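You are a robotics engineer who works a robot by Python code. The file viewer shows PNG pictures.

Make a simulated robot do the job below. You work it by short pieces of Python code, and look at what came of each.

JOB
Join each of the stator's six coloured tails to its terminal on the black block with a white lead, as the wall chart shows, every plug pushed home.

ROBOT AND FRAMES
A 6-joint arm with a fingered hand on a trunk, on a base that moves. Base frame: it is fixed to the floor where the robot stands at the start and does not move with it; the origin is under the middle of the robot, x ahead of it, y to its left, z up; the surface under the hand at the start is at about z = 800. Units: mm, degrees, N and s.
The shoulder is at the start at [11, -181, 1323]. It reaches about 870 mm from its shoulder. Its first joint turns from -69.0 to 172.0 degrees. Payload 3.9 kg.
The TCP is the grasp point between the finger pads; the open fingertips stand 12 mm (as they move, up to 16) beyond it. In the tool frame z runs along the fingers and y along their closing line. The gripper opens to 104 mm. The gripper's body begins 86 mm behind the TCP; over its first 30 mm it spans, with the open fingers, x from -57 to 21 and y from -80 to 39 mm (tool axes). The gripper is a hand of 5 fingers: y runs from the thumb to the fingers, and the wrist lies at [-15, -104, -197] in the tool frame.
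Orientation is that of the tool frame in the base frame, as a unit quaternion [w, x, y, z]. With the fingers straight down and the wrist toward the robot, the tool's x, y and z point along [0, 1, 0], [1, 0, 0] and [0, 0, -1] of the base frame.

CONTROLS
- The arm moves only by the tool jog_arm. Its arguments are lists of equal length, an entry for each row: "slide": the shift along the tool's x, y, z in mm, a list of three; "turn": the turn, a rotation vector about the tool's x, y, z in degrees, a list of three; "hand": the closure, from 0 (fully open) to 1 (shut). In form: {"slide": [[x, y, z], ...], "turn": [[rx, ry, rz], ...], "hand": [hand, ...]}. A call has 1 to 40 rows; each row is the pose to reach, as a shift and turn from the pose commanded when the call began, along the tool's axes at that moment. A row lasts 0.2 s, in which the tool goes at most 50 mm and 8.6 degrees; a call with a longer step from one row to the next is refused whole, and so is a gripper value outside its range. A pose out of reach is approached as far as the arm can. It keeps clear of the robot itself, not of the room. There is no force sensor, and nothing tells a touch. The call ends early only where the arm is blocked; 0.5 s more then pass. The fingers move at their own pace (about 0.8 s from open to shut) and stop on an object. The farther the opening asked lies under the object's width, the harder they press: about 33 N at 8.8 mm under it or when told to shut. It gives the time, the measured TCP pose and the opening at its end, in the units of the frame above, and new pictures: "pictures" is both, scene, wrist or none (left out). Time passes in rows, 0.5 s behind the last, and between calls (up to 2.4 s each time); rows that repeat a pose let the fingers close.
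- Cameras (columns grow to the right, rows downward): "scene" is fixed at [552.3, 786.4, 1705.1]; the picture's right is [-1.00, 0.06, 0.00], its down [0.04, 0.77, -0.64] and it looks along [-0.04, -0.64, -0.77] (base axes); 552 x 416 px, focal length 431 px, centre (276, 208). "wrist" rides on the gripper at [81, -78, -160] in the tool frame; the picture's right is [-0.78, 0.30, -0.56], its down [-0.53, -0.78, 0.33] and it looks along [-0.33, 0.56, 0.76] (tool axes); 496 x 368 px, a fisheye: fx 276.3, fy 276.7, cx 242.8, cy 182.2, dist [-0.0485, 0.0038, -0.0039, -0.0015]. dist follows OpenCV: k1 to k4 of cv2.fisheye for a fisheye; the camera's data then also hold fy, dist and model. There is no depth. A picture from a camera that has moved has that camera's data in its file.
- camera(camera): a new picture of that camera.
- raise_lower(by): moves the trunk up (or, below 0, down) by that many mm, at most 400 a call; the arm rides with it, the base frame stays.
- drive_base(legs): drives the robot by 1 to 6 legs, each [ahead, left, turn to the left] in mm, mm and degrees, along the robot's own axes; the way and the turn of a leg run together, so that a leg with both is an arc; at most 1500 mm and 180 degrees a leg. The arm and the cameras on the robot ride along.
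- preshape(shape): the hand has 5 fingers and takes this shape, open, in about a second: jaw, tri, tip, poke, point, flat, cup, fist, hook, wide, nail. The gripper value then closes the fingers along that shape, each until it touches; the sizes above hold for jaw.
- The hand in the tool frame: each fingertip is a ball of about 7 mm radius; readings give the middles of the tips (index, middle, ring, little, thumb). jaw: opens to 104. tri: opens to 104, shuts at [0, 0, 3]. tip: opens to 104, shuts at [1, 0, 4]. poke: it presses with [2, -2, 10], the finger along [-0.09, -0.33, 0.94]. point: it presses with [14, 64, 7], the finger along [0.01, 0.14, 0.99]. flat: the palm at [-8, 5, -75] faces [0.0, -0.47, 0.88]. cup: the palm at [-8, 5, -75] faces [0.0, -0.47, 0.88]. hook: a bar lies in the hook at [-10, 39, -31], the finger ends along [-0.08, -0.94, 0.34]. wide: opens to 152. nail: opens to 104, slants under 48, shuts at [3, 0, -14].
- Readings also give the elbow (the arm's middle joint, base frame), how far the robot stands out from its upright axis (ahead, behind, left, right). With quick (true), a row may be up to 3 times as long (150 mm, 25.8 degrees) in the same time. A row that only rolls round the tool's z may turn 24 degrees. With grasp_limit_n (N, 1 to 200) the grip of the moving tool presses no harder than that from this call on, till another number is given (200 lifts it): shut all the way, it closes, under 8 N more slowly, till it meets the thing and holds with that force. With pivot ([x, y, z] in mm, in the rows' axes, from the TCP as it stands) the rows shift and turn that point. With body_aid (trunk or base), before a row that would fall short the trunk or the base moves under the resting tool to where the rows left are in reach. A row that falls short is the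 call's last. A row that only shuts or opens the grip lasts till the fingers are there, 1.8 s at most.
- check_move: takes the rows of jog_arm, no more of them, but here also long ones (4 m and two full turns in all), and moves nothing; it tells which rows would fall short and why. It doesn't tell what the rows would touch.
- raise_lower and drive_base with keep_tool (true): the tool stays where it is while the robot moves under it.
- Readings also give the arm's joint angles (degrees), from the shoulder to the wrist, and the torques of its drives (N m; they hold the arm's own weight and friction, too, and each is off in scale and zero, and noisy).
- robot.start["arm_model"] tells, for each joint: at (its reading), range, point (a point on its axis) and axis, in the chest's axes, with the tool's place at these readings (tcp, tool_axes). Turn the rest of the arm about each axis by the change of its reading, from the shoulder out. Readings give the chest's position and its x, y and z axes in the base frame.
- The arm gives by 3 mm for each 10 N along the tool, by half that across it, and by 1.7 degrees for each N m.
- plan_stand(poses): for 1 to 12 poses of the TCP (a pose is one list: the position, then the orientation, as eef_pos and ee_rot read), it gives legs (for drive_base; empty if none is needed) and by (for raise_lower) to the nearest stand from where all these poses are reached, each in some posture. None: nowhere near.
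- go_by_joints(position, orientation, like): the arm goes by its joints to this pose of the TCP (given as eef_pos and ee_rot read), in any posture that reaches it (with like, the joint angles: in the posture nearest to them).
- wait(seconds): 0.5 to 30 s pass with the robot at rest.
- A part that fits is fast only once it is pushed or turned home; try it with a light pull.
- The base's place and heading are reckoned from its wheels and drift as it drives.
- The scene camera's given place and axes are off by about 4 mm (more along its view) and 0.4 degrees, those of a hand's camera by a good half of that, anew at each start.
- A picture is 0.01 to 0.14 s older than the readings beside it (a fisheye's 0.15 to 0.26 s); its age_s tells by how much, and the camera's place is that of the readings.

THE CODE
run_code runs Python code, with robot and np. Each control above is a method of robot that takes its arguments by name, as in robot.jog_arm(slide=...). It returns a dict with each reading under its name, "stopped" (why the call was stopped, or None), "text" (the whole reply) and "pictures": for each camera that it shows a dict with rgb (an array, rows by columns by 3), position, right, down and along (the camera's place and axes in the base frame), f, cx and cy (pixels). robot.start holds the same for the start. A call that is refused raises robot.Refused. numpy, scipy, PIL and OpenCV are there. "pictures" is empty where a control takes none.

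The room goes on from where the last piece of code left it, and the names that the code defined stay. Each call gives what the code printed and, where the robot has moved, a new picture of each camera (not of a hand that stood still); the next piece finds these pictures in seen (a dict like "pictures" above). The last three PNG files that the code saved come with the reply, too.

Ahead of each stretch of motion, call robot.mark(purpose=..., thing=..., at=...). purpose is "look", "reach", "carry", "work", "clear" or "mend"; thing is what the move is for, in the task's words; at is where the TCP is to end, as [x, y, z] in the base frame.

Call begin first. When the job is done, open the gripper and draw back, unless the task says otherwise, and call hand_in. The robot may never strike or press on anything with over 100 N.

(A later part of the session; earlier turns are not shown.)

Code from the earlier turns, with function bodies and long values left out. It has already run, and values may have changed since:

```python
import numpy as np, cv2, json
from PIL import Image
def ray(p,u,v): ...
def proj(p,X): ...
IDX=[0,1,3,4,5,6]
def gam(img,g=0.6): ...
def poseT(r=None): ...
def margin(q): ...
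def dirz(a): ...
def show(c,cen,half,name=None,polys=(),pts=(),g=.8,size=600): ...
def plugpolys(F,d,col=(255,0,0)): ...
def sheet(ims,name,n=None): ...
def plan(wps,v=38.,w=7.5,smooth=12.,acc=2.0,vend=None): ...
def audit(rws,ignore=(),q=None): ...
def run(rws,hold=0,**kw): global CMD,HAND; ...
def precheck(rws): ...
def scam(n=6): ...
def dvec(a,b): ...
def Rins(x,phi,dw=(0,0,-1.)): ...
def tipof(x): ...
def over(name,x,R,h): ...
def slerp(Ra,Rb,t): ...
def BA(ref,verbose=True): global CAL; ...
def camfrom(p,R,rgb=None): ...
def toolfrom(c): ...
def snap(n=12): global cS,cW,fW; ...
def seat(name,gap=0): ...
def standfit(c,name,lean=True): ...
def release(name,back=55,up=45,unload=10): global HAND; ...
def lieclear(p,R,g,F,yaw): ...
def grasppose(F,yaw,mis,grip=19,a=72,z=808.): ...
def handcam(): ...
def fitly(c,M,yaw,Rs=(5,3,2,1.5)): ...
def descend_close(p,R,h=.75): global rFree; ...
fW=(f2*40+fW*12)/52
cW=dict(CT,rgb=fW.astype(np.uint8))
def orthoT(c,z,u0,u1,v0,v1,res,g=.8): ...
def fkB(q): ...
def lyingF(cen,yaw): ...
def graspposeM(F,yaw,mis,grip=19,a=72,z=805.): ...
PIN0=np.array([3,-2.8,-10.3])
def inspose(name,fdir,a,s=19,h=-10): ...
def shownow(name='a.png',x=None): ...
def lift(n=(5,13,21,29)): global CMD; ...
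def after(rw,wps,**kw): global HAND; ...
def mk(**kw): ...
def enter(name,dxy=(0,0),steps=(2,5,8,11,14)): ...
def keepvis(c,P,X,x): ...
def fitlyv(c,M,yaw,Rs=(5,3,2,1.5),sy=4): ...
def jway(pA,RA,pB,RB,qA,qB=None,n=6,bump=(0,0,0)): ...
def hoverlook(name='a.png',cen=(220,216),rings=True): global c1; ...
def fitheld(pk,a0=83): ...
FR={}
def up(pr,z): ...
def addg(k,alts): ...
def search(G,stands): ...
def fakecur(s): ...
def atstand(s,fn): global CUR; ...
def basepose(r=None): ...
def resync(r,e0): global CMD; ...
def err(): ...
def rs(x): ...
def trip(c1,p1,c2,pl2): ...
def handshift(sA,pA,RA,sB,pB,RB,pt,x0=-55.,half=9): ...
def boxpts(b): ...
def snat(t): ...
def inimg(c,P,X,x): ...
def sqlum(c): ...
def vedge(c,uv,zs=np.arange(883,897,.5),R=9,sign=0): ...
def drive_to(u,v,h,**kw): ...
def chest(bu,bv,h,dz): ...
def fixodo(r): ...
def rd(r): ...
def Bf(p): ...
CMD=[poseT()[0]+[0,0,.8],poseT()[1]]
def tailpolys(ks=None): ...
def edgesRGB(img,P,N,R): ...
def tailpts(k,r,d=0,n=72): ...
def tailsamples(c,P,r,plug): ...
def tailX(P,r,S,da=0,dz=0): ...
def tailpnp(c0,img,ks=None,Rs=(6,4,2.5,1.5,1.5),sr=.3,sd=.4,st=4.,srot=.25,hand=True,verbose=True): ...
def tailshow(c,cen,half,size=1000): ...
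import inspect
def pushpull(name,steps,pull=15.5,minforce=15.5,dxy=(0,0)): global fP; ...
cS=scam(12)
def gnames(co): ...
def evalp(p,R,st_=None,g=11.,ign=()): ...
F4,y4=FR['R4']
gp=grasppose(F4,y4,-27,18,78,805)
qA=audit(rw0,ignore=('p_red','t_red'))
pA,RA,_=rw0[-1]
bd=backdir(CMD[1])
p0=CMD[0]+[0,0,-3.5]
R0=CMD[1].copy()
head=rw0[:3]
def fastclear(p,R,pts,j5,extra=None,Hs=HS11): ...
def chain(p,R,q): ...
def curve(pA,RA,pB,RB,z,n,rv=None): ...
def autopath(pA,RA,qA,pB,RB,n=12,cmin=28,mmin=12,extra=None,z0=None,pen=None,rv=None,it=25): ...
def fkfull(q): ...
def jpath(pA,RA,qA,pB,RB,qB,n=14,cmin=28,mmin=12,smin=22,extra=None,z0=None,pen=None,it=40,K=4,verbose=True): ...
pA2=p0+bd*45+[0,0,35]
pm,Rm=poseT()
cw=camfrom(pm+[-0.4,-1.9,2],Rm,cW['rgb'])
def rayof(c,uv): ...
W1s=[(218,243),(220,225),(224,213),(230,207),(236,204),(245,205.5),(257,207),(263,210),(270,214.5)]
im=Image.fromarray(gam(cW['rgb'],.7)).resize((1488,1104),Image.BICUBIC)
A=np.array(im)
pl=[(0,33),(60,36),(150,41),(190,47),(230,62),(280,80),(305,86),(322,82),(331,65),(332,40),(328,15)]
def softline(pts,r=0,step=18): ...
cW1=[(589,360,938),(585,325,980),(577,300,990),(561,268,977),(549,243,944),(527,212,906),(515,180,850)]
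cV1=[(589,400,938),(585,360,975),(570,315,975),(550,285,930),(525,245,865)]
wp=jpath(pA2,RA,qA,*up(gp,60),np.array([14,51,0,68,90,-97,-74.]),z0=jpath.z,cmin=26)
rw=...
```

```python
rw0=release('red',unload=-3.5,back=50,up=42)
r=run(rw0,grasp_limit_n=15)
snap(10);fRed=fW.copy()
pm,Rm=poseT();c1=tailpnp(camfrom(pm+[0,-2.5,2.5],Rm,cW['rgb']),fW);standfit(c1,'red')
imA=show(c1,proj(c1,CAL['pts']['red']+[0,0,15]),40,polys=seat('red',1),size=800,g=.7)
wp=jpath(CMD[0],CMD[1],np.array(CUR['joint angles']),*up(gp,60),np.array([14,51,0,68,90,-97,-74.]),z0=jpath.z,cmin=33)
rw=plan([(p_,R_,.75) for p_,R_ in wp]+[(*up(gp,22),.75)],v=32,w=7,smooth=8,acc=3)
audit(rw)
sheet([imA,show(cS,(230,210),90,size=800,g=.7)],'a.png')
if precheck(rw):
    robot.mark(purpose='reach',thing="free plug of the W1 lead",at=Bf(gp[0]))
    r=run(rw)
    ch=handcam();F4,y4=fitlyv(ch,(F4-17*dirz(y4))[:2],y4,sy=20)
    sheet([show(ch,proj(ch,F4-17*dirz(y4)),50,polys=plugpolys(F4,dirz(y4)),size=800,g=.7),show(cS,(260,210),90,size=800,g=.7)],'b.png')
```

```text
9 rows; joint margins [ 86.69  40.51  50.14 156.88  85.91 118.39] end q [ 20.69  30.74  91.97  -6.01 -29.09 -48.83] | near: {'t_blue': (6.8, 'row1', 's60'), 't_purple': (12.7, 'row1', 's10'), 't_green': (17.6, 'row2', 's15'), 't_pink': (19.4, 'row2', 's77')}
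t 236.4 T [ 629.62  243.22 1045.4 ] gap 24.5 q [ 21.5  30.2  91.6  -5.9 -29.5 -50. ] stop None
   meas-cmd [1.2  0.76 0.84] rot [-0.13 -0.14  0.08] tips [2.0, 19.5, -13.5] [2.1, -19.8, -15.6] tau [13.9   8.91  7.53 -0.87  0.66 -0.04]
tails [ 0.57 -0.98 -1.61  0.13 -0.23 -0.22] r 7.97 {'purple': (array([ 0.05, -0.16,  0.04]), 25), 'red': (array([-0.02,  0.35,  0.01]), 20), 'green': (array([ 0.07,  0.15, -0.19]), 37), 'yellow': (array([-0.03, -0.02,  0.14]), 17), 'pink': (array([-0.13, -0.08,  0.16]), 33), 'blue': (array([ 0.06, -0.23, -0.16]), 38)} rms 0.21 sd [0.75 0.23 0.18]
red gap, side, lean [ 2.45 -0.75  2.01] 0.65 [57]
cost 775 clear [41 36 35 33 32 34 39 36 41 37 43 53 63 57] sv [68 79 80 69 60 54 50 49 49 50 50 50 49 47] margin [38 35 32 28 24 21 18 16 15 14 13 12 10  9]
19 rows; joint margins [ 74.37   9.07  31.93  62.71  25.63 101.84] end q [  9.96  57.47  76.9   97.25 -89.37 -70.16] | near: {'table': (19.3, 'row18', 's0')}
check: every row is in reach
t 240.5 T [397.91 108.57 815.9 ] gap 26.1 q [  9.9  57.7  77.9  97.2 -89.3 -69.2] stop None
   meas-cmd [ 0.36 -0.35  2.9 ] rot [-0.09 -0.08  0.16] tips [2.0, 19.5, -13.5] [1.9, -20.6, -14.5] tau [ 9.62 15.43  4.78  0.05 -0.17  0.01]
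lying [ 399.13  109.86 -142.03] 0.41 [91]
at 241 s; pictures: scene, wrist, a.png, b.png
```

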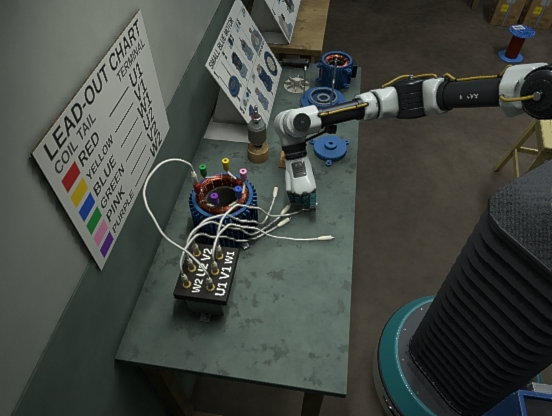

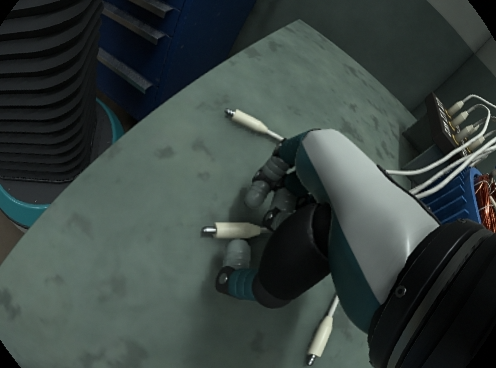

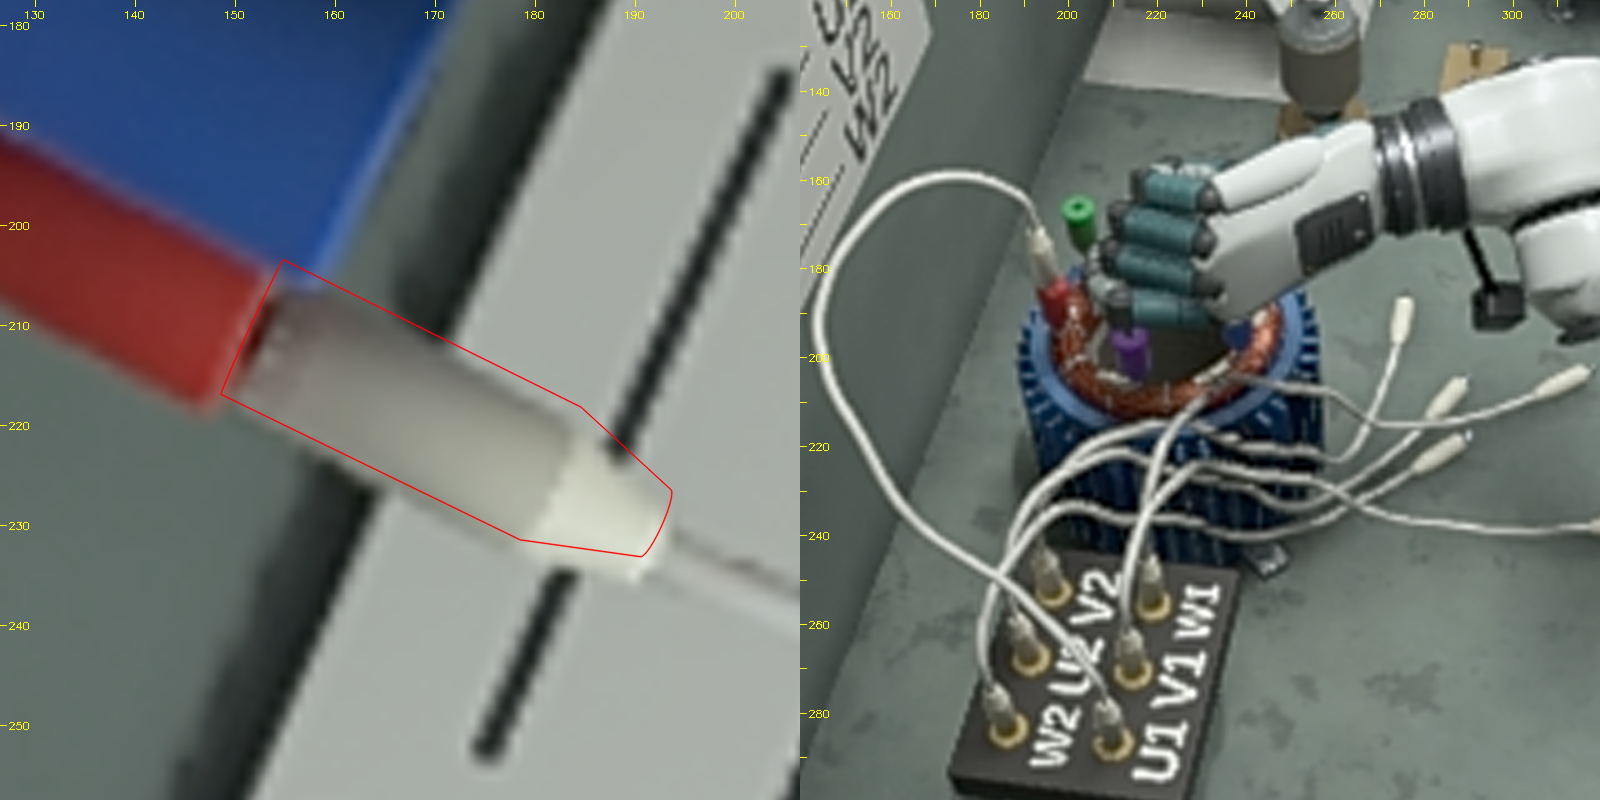

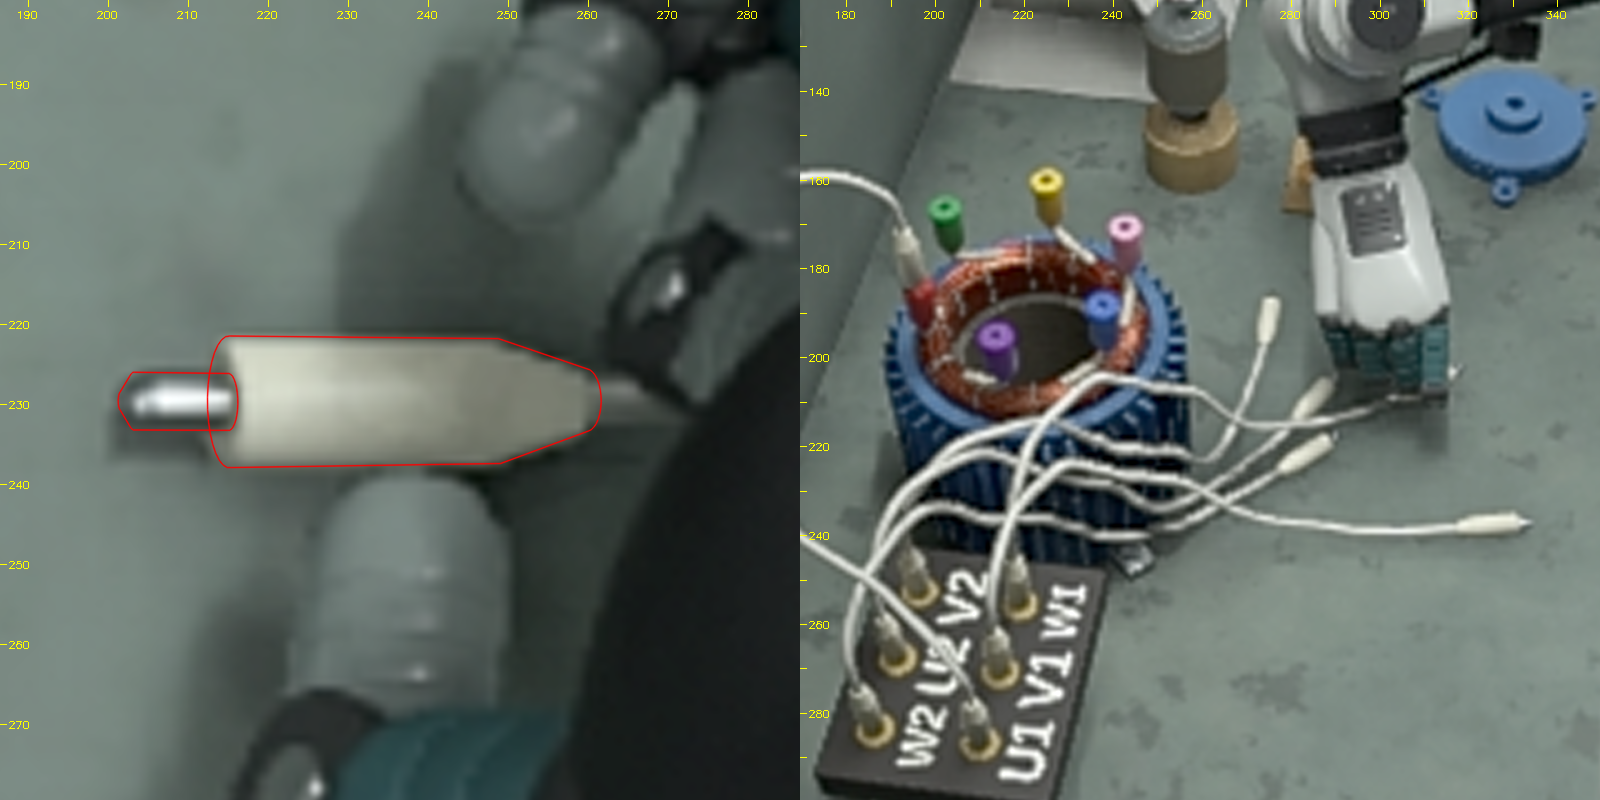

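```python
gp=grasppose(F4,y4,-26,18,78,804.5)
robot.mark(purpose='reach',thing="free plug of the W1 lead",at=Bf(gp[0]))
descend_close(*gp)
snap(6)
pl4=grasppose(lyingF((324,282),-166),-166,0,16,78,806)
rw=after(lift(),[(gp[0]+[-8,25,75],slerp(gp[1],pl4[1],.1),1.),(pl4[0]+[10,-70,95],slerp(gp[1],pl4[1],.7),1.),(*up(pl4,50),1.),(*pl4,1.)],v=26,w=6,smooth=12,acc=3)
audit(rw);precheck(rw)
sheet([show(cW,(238,224),50,size=700,g=.7)],'a.png')
```

```text
t 243.5 T [398.79 111.39 791.8 ] gap 7.0 q [ 12.1  53.9  74.3  92.9 -90.7 -71.9] stop None
   meas-cmd [ 0.43 -0.89  1.3 ] rot [-0.18  0.01  0.09] tips [3.9, 9.0, -13.9] [3.2, -12.6, -15.7] tau [ 8.75 13.85  4.42  0.16 -0.1  -0.08]
force (2.3, array([ 0.58, -1.25,  3.31]))
18 rows; joint margins [72.44  9.99 38.51 62.57 19.94 99.51] end q [ 13.42  32.33  95.69  72.43 -93.81 -51.43] | near: {'table': (-1.9, 'row17', 's0')}
check: every row is in reach
at 244 s; pictures: scene, wrist, a.png
```

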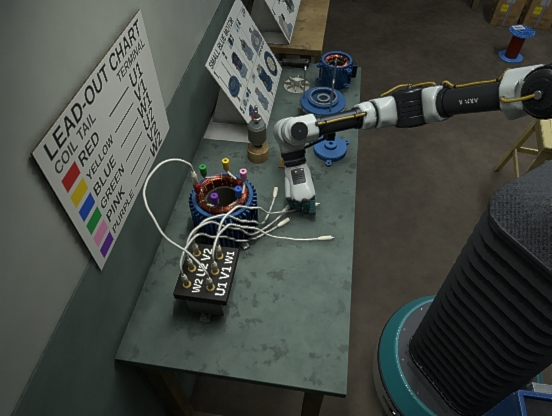

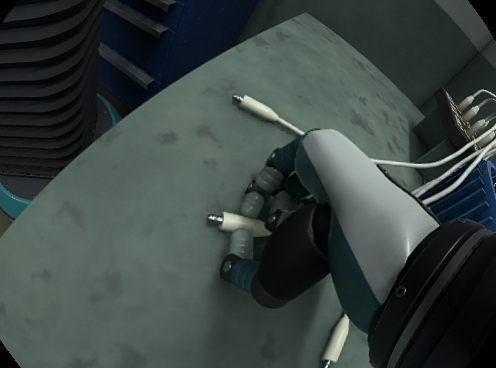

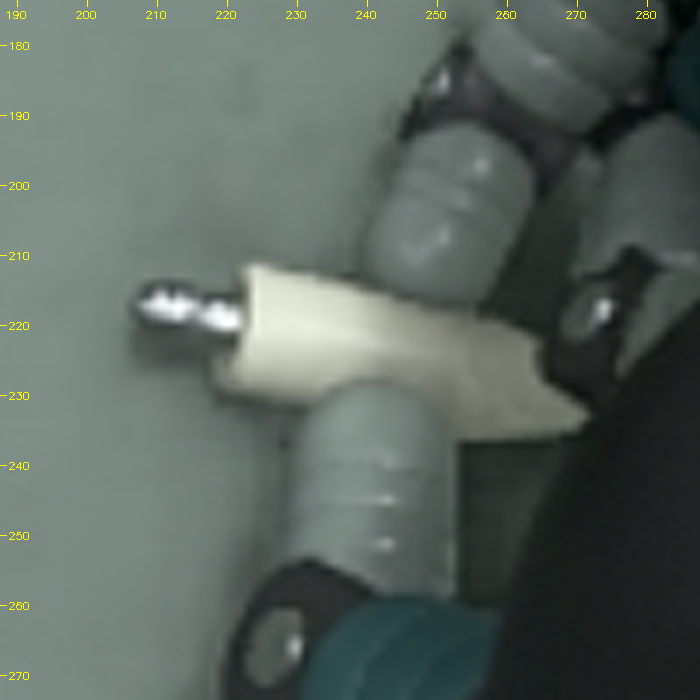

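```python
robot.mark(purpose='carry',thing="W1 lead, aside and off the other leads",at=Bf(pl4[0]))
r=run(rw,grasp_limit_n=8)
snap(6);cS=scam(10)
sheet([show(cS,(265,225),90,size=1000,g=.7),show(cW,(248,184),184,size=900,g=.7)],'a.png')
sheet([orthoT(cS,807,280,700,20,460,0.4)],'b.png')
```

```text
t 247.7 T [321.71 281.84 793.5 ] gap 6.5 q [ 12.9  32.7  96.9  72.8 -93.7 -50.8] stop None
   meas-cmd [ 0.3  -1.67  1.5 ] rot [ 0.18 -0.07  0.1 ] tips [2.7, 9.5, -12.3] [3.2, -12.6, -15.7] tau [10.07  8.59  5.75 -0.22  0.07 -0.14]
Traceback (most recent call last):
  File "code211", line 4, in <module>
    sheet([show(cS,(265,225),90,size=1000,g=.7),show(cW,(248,184),184,size=900,g=.7)],'a.png')
    ~~~~~^^^^^^^^^^^^^^^^^^^^^^^^^^^^^^^^^^^^^^^^^^^^^^^^^^^^^^^^^^^^^^^^^^^^^^^^^^^^^^^^^^^^^
  File "code28", line 70, in sheet
    Image.fromarray(np.vstack([np.hstack(ims[i:i+n]) for i in range(0,len(ims),n)])).save(name)
                               ~~~~~~~~~^^^^^^^^^^^^
ValueError: all the input array dimensions except for the concatenation axis must match exactly, but along dimension 0, the array at index 0 has size 1000 and the array at index 1 has size 900
at 248 s; pictures: scene, wrist
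```

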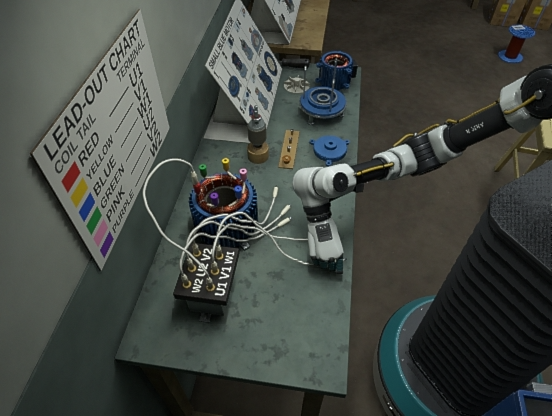

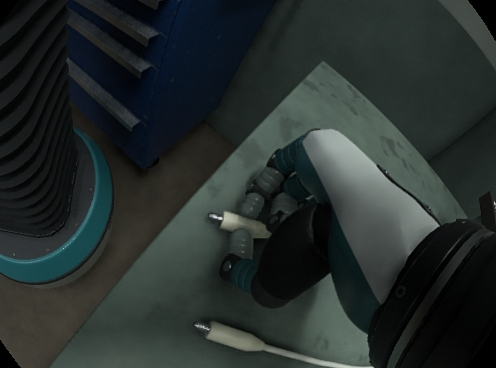

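```python
sheet([show(cS,(265,225),90,size=1200,g=.7)],'a.png')
for k in ('R1','R2','R3'):
    F_,y_=FR[k];FR[k]=fitly(cS,(F_-17*dirz(y_))[:2],y_,Rs=(3,2.5,2,1.5))
sheet([orthoT(cS,807,280,700,20,460,0.4)],'b.png')
```

```text
lying [503.14  68.95 -89.32] 0.54 [31]
lying [ 468.4   130.28 -119.66] 0.55 [35]
lying [ 467.    172.59 -136.41] 0.53 [37]
at 248 s; pictures: a.png, b.png
```

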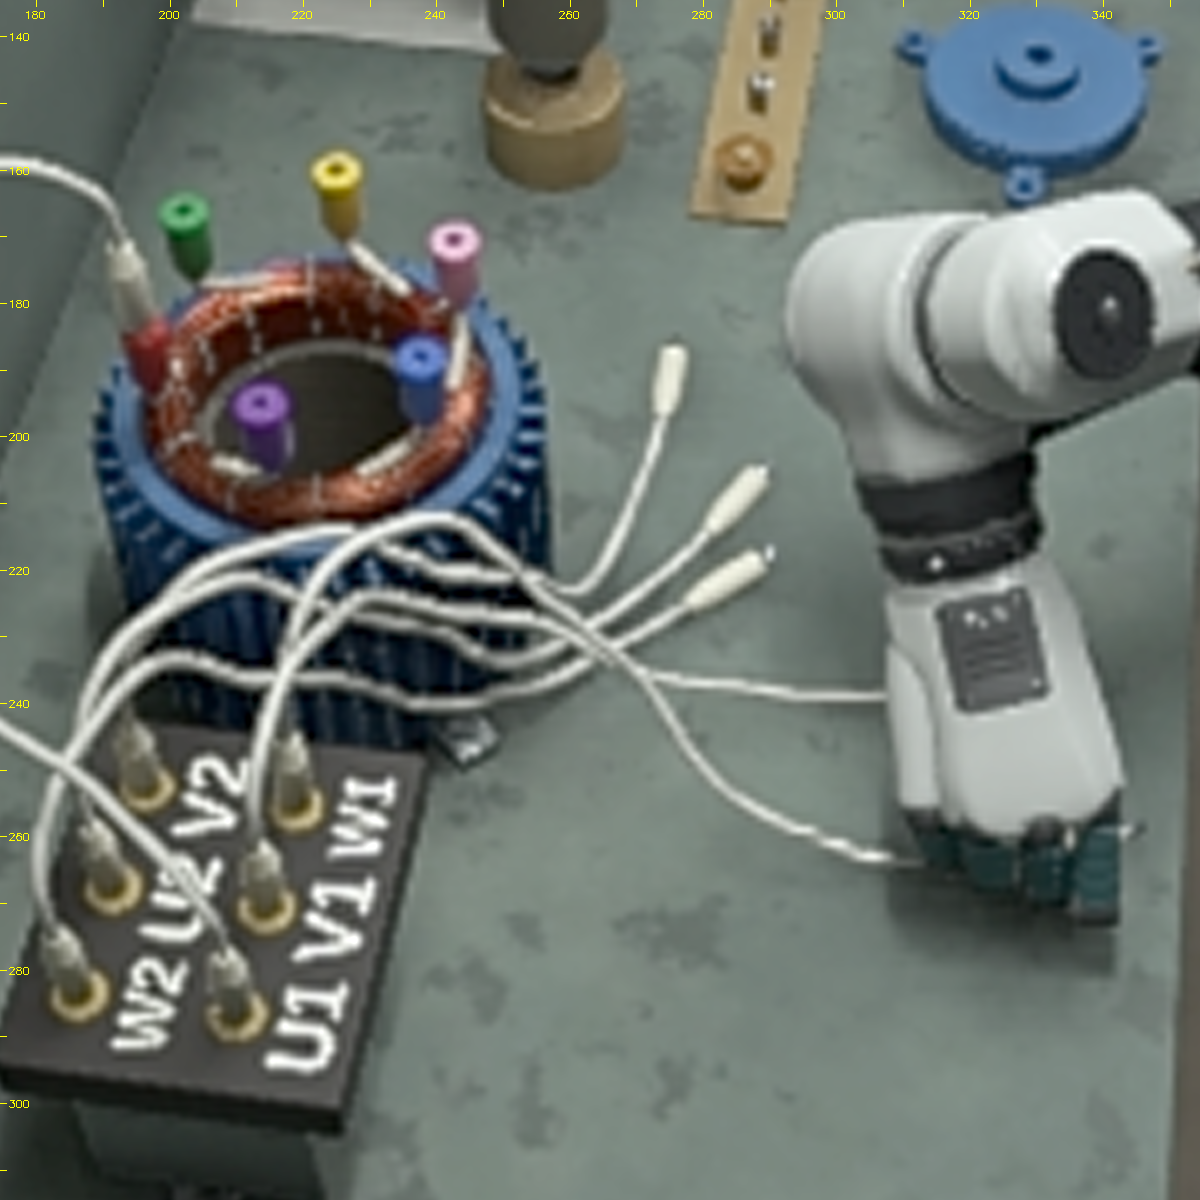

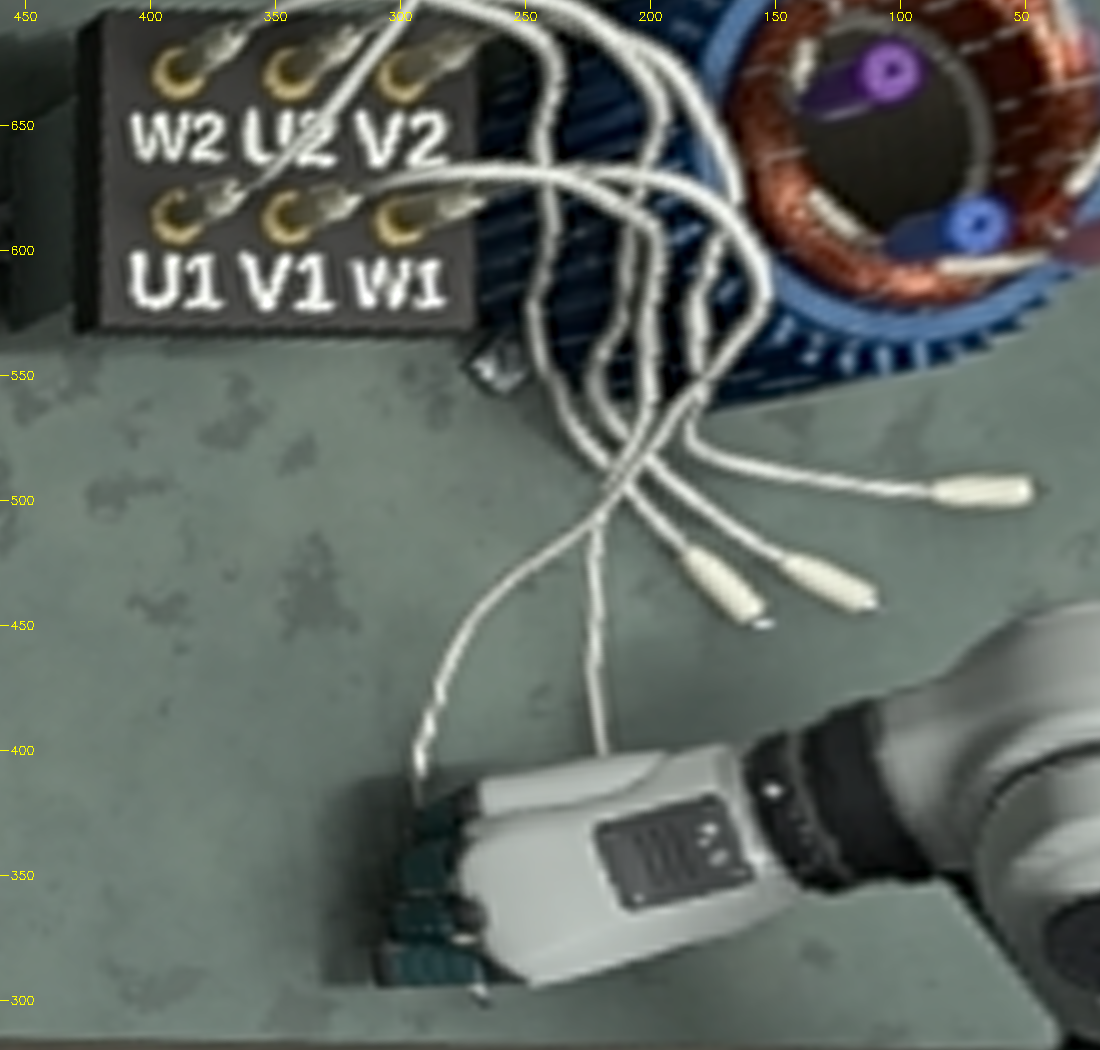

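```python
cW1=[(589,360,938),(585,325,980),(570,295,985),(550,280,965),(525,265,910),(490,255,850)]
SOFT=softline(cW1,2)+softline(cV1,2)
F2,y2=FR['R2']
gp=graspposeM(F2,y2,16,18,74,805)
print(evalp(*gp,g=22,ign=('table',)),lieclear(*gp,22,*FR['R3']))
for fd in (65,75,85):
    for a_ in (-75,-83): print('Mgreen',fd,a_,*evalp(*inspose('green',fd,a_,16),ign=('t_green',)))
p0,R0=CMD[0].copy(),CMD[1].copy()
head=[(p0,R0,.79),(p0+[0,0,8],R0,.79),(p0+[0,0,25],R0,.79)]
qA=np.array(CUR['joint angles'])
wp=jpath(p0+[0,0,50],R0,qA,*up(gp,65),np.array([7,25,0,90,-14,-83,48.]),cmin=35,n=16)
rw=after(head,[(p0+[0,0,50],R0,.79)]+[(p_,R_,.79) for p_,R_ in wp]+[(*up(gp,22),.79)],v=36,w=7.8,smooth=8,acc=2.5)
print([p_.round().astype(int).tolist() for p_,R_,h_ in rw])
audit(rw);precheck(rw)
```

```text
([32, 24], [7, 25, 90, -14, -83, 47], {}) (6.8, 13, 0)
Mgreen 65 -75 [24, 20] [16, 48, 74, 47, -17, 80] {'stator': (11, 53), 't_yellow': (15, 20)}
Mgreen 65 -83 [24, 21] [16, 48, 72, 58, -9, 73] {'stator': (4, 53), 't_yellow': (10, 20)}
Mgreen 75 -75 [19, 16] [22, 53, 67, 90, -25, 38] {'t_yellow': (14, 18), 'stator': (15, 53)}
Mgreen 75 -83 [19, 15] [23, 53, 61, 114, -24, 20] {'stator': (8, 53), 't_yellow': (10, 20)}
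Mgreen 85 -75 [20, 16] [35, 52, 48, 107, -44, 12] {'t_yellow': (14, 18), 'stator': (19, 53), 'rotor': (19, 92)}
Mgreen 85 -83 [13, 17] [39, 51, 38, 119, -47, 2] {'rotor': (3, 92), 't_yellow': (10, 20), 'stator': (13, 53)}
cost 448 clear [47 46 45 43 42 42 42 43 40 39 47 51 44 38 35 32] sv [74 72 69 67 66 65 64 64 64 64 65 67 69 73 77 81] margin [21 21 22 22 22 22 22 22 22 22 21 21 21 21 21 22]
[[321, 284, 792], [321, 284, 800], [321, 284, 817], [321, 283, 827], [324, 281, 841], [335, 273, 842], [345, 264, 842], [355, 255, 843], [364, 245, 843], [374, 235, 844], [383, 225, 844], [393, 215, 845], [402, 205, 846], [411, 194, 847], [418, 183, 849], [425, 172, 850], [432, 161, 851], [441, 150, 852], [451, 140, 854], [462, 131, 856], [470, 125, 842], [470, 125, 821], [470, 125, 814]]
23 rows; joint margins [ 74.82  34.02  34.67  87.28  20.26 120.69] end q [ 10.53  26.57  92.34 -12.79 -86.32  45.82] | near: {'table': (-1.8, 'row0', 's0')}
check: every row is in reach
at 248 s; pictures: scene, wrist
```

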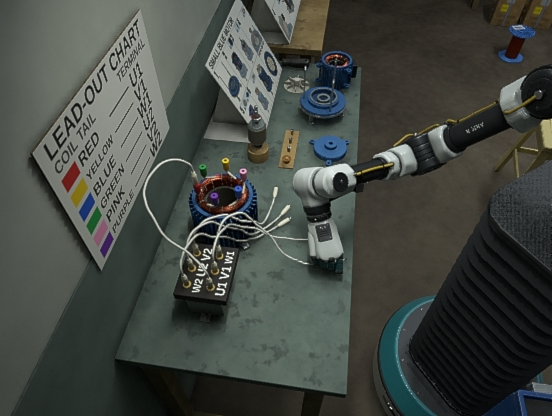

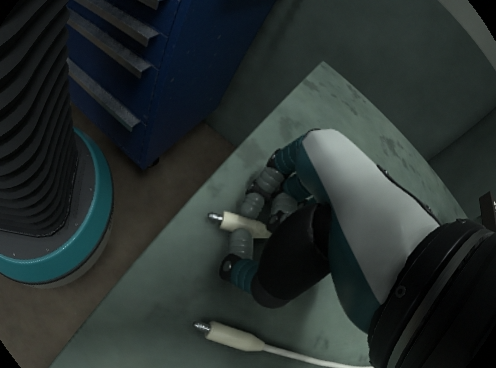

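```python
robot.mark(purpose='reach',thing="free plug of the U2 lead",at=Bf(gp[0]))
r=run(rw,grasp_limit_n=8)
ch=handcam();F2n,y2n=fitlyv(ch,(F2-17*dirz(y2))[:2],y2,sy=10)
print(F2n-F2)
sheet([show(ch,proj(ch,F2-17*dirz(y2)),50,polys=plugpolys(F2n,dirz(y2n))+plugpolys(FR['R3'][0],dirz(FR['R3'][1])),size=900,g=.7),show(cS,(285,220),70,size=900,g=.7)],'b.png')
```

```text
t 254.0 T [470.62 126.   814.8 ] gap 22.4 q [ 10.9  26.2  92.9 -13.3 -86.9  45.4] stop None
   meas-cmd [1.05 0.77 0.7 ] rot [ 0.13 -0.01  0.15] tips [2.4, 20.0, -13.2] [2.5, -19.3, -14.4] tau [11.01  9.59  6.8  -1.23  0.16 -0.04]
lying [ 466.84  137.02 -116.92] 0.5 [87]
[-0.85  6.36  0.  ]
at 254 s; pictures: scene, wrist, b.png
```

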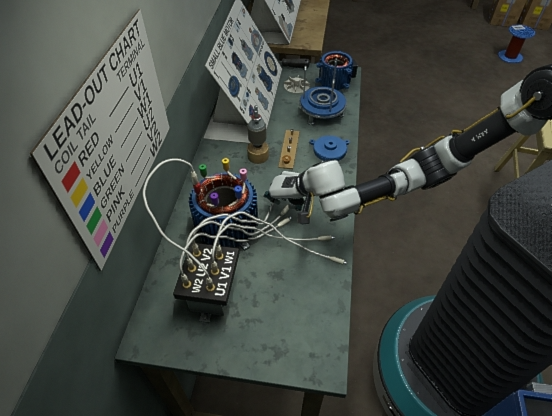

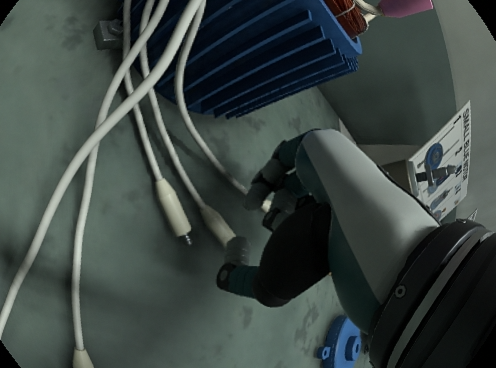

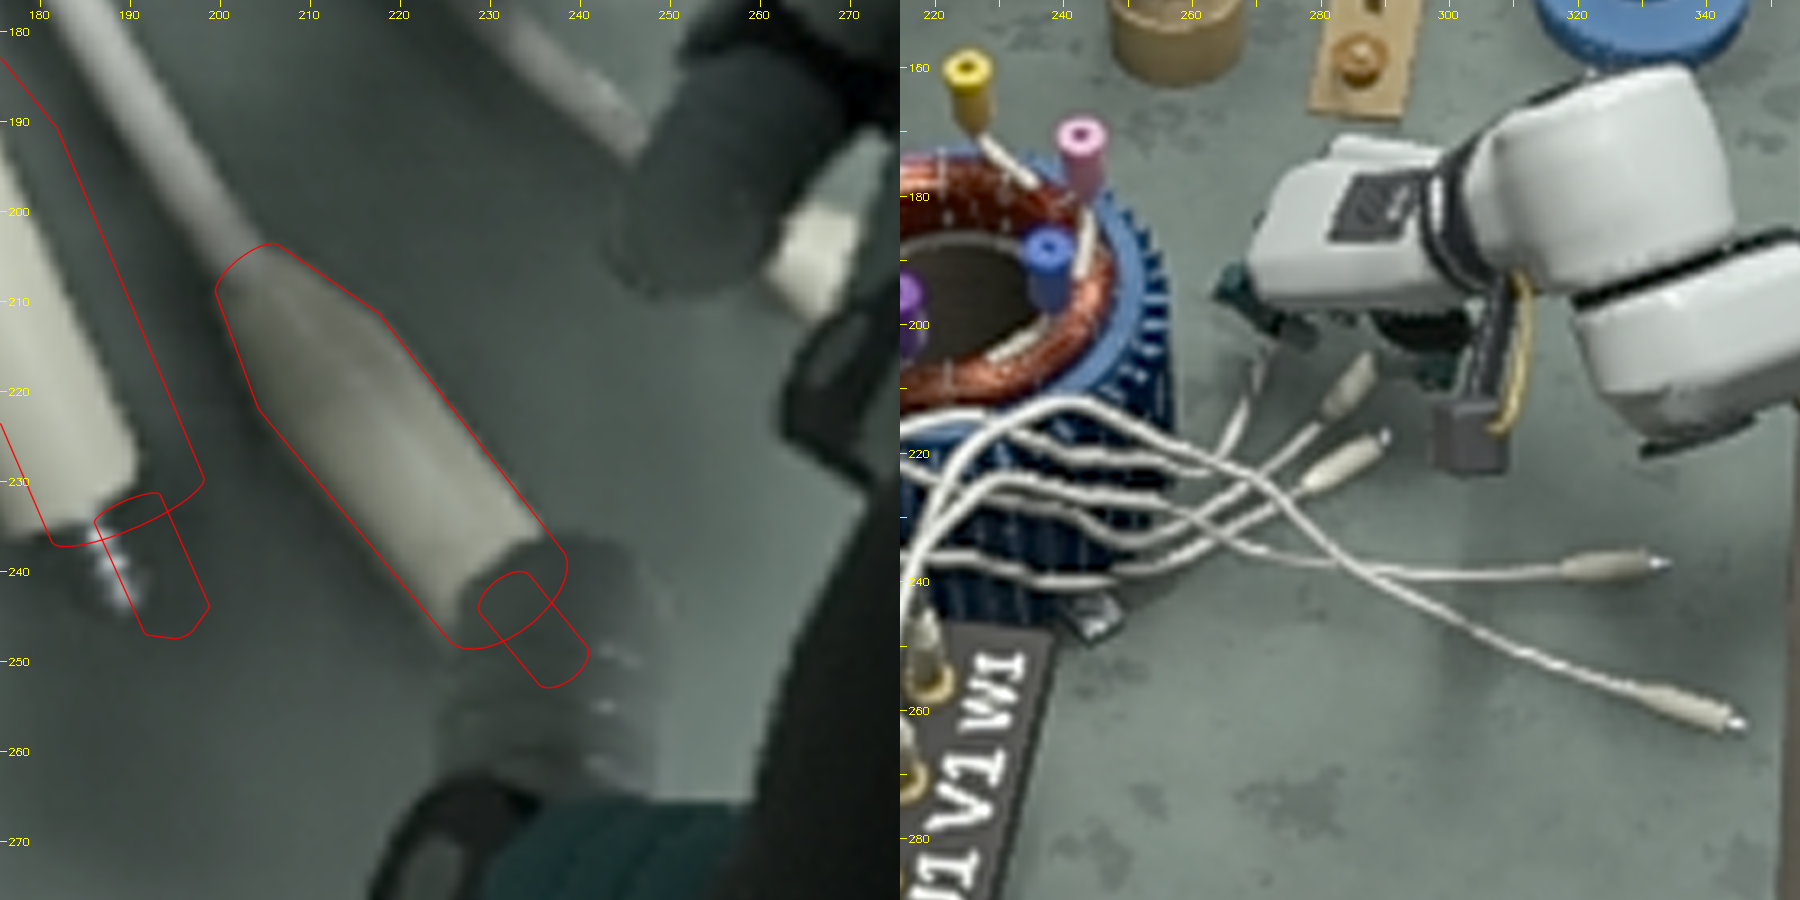

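```python
ch=camfrom(CMD[0]+[0,0,2.],CMD[1],cW['rgb'])
F2n,y2n=fitlyv(ch,(F2n-17*dirz(y2n))[:2],y2n,sy=10)
F3n,y3n=fitlyv(ch,(FR['R3'][0]-17*dirz(FR['R3'][1]))[:2]+[0,5],FR['R3'][1],sy=10)
print(F2n-F2,F3n-FR['R3'][0])
gp=graspposeM(F2n,y2n,14,17,74,804.5)
print(lieclear(*gp,22,F3n,y3n),gp[0]-CMD[0])
robot.mark(purpose='reach',thing="free plug of the U2 lead",at=Bf(gp[0]))
descend_close(*gp,h=.79)
snap(12)
sheet([show(cW,(238,224),50,size=900,g=.6),show(cS,(285,220),70,size=900,g=.7)],'b.png')
```

```text
lying [ 468.09  136.15 -116.04] 0.51 [90]
lying [ 466.3   176.29 -134.91] 0.57 [137]
[0.64 5.38 0.  ] [-0.39  3.38  0.  ]
(5.8, 13, 0) [ -0.64   5.03 -22.5 ]
t 256.2 T [471.26 130.   795.6 ] gap 10.1 q [ 10.3  24.8  90.1 -14.4 -82.8  45.3] stop None
   meas-cmd [ 2.32 -0.26  4.  ] rot [ 0.13 -0.13 -0.04] tips [3.2, 9.5, -13.8] [1.7, -14.5, -15.2] tau [ 8.46  7.41  5.91 -0.89  0.03  0.01]
force (3.6, array([ 0.68, -0.11,  3.14]))
at 256 s; pictures: scene, wrist, b.png
```

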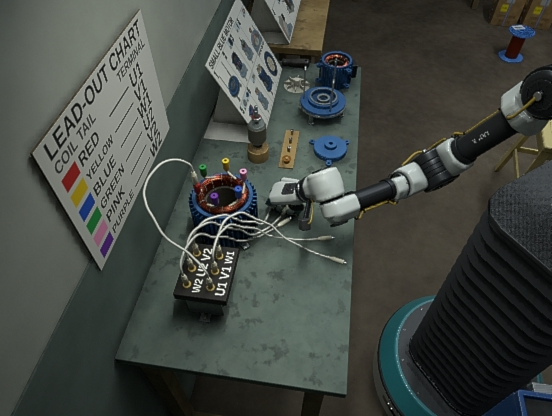

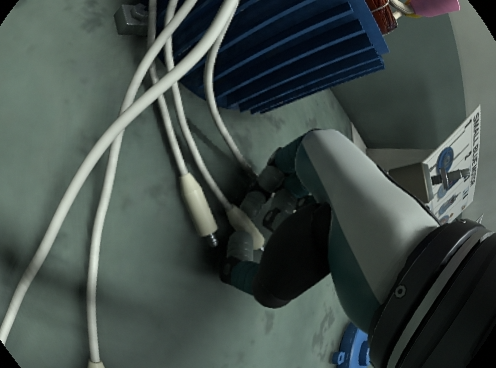

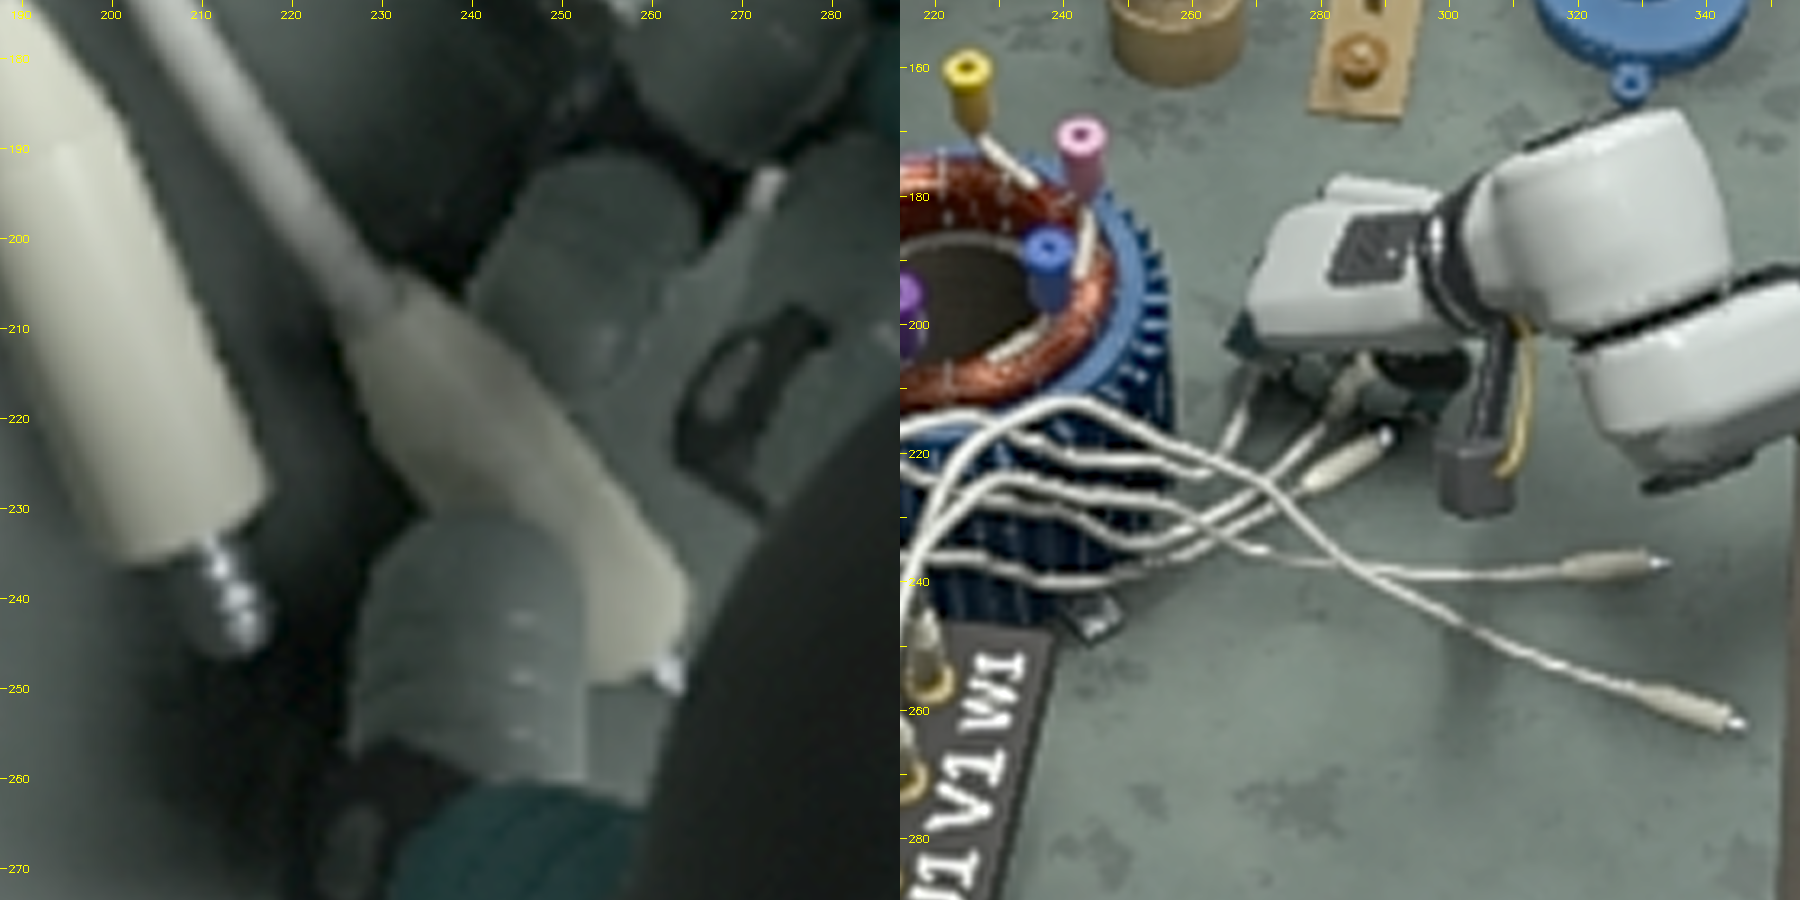

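```python
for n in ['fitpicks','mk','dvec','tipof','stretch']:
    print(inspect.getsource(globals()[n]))
pm,Rm=poseT();ch=camfrom(CMD[0]+[2.3-1,-1,4+1.],CMD[1],cW['rgb'])
F3m,y3m=fitlyv(ch,(F3n-17*dirz(y3n))[:2],y3n,sy=10)
Fm,ym=fitlyv(ch,(F2n-17*dirz(y2n))[:2],y2n+3,sy=20)
pt,Rt=toolfrom(ch);print('in tool',Rt.T@(Fm-pt),Rt.T@dirz(ym))
sheet([show(ch,(238,224),50,polys=plugpolys(Fm,dirz(ym))+plugpolys(F3m,dirz(y3m)),size=900,g=.6)],'b.png')
```

```text
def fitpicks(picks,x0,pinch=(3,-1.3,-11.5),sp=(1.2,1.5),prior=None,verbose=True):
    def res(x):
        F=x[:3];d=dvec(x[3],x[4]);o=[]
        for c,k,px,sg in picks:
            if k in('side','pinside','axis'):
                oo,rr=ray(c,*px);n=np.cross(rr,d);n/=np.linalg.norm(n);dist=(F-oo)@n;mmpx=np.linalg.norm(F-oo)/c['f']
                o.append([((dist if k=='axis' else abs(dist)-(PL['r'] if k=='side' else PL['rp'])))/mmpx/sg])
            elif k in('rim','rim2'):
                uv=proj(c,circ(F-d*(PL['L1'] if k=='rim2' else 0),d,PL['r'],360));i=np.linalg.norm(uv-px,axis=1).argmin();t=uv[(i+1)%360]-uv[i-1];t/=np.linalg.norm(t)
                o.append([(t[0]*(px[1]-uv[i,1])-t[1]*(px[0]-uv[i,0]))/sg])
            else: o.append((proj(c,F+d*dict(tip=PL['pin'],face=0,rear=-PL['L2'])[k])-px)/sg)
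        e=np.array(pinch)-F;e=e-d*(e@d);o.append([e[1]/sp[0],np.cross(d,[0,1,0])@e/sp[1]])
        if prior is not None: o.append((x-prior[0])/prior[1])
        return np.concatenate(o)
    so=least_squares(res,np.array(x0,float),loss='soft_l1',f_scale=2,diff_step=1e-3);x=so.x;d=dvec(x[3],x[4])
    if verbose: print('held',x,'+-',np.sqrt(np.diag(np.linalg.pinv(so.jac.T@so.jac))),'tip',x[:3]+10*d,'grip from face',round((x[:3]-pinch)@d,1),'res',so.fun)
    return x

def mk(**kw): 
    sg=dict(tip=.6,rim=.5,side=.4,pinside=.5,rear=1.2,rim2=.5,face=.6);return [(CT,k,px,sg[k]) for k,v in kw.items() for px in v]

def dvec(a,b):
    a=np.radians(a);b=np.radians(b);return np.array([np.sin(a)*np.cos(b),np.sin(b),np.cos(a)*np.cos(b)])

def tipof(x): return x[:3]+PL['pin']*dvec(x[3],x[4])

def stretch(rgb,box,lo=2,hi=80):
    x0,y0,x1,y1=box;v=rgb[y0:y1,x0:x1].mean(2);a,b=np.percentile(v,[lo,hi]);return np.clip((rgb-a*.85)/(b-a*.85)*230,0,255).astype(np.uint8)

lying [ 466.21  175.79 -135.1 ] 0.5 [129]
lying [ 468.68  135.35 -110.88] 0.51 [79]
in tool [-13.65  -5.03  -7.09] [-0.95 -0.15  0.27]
at 256 s; pictures: b.png
```

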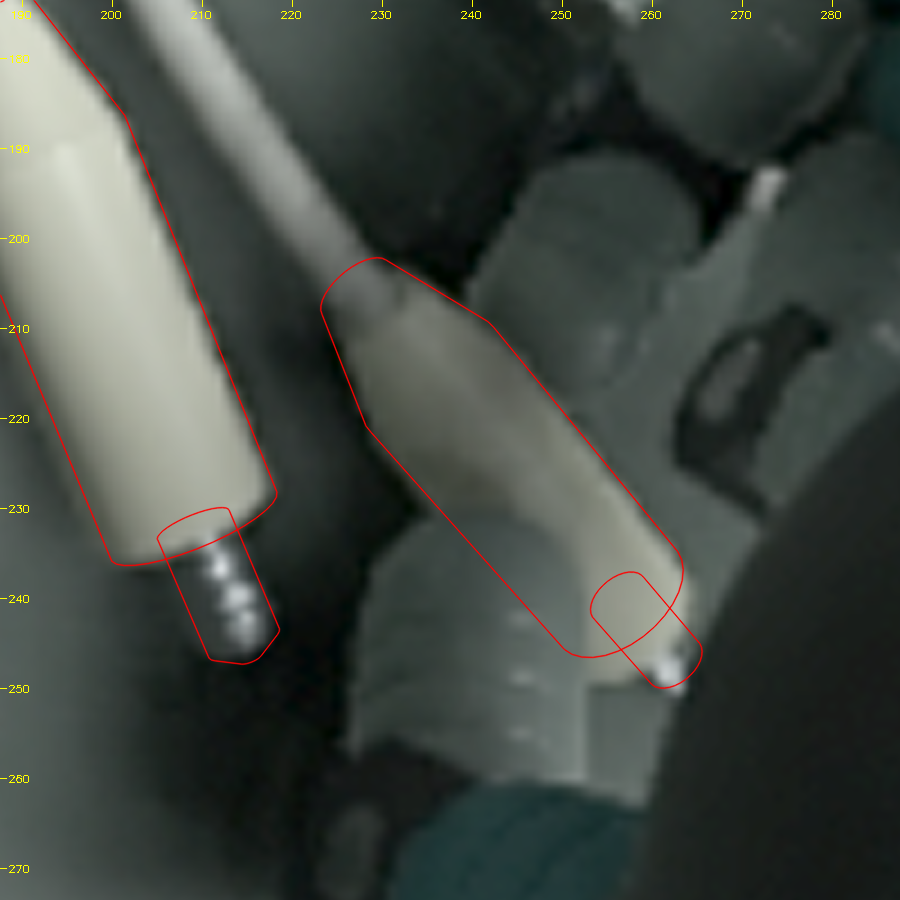

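```python
HX=np.array([-15.,-3.,-7.5,-82.,0.])
PHI=-15
Rend=Rins(np.r_[0,0,0,-78,0],PHI);R0=CMD[1].copy()
def pinchpose(P,R): return np.array(P,float)-R@PIN0,R
hov=(over('green',HX,Rend,28)+[0,2.5,-2],Rend)
way=[((476,130,910),.08),((486,126,1020),.35),((500,136,1100),.6),((560,146,1135),.8),((640,146,1135),.92),((690,152,1108),1),((682,165,1070),1)]
wps=[(*pinchpose(P_,slerp(R0,Rend,t_)),1.) for P_,t_ in way]+[(*hov,1.)]
rw=after(lift(),wps,v=28,w=6,smooth=14,acc=3)
U2top=CAL['pts']['U2']+[0,0,38]
q=np.array(CUR['joint angles'])
for p_,R_,h_ in rw[3::2]:
    q,e,pts,j5=chain(p_,R_,q);rear=p_+R_@(HX[:3]-36*dvec(*HX[3:]))
    print(rear.round(),round(np.linalg.norm(rear-U2top)),round(fastclear(p_,R_,pts,j5,np.array([np.r_[tipof(HX),3]])).min()),q[IDX].round(),round(margin(q).min()),round(fkfull(q)[4]),round(e,1))
audit(rw);precheck(rw)
```

```text
[471. 154. 827.] 319 26 [ 11.  27.  94. -12. -87.  44.] 28 90 0.0
[473. 152. 849.] 312 30 [ 10.  30.  97.  -8. -89.  45.] 26 83 0.0
[479. 148. 903.] 301 29 [ 10.  38. 105.   3. -94.  50.] 21 63 0.0
[484. 146. 958.] 299 45 [  2.  59. 114.  24. -87.  70.] 13 30 0.0
[ 488.  143. 1012.] 307 61 [ 10.  59. 120.  40. -90.  72.] 13 29 69.9
[ 494.  144. 1058.] 318 83 [ 18.  59. 123.  52. -92.  75.] 13 29 128.9
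[ 501.  147. 1101.] 331 111 [ 23.  60. 119.  56. -88.  79.] 12 32 130.4
[ 529.  150. 1131.] 334 116 [ -9.  99. 120.  72. -28.  96.] -27 29 193.0
[ 569.  152. 1150.] 333 122 [  2.  89. 110.  76. -26.  85.] -17 6 180.7
[ 622.  151. 1152.] 328 103 [ -6.  88.  90.  72. -10.  93.] -16 1 0.1
[ 672.  152. 1135.] 317 53 [-49. 119.  72.  99.  34. 108.] -47 39 0.0
[ 682.  164. 1094.] 284 43 [-66. 127.  64. 110.  46. 111.] -55 46 0.0
[ 667.  175. 1062.] 257 27 [-68. 128.  68. 116.  49. 105.] -56 52 0.0
29 rows; joint margins [ -99.   -99.   -99.  -111.2  -99.   -99. ] end q [-72.81 126.46  41.83 275.2  -46.36 -43.11] | near: {'table': (1.5, 'row0', 's0')}
check: would fall short: row 11, 12, 13, 14, 15, 16, 17, 18, 19, 20, 21, 22, 23, 24, 25, 26, 27, 28, 29 (row 11: the arm can't take that pose from this posture; short by 10.0 mm and 2.0 degrees; another posture of the arm reaches the last pose; with body_aid the robot looks for a place from which the rows
at 256 s; pictures: scene, wrist
```

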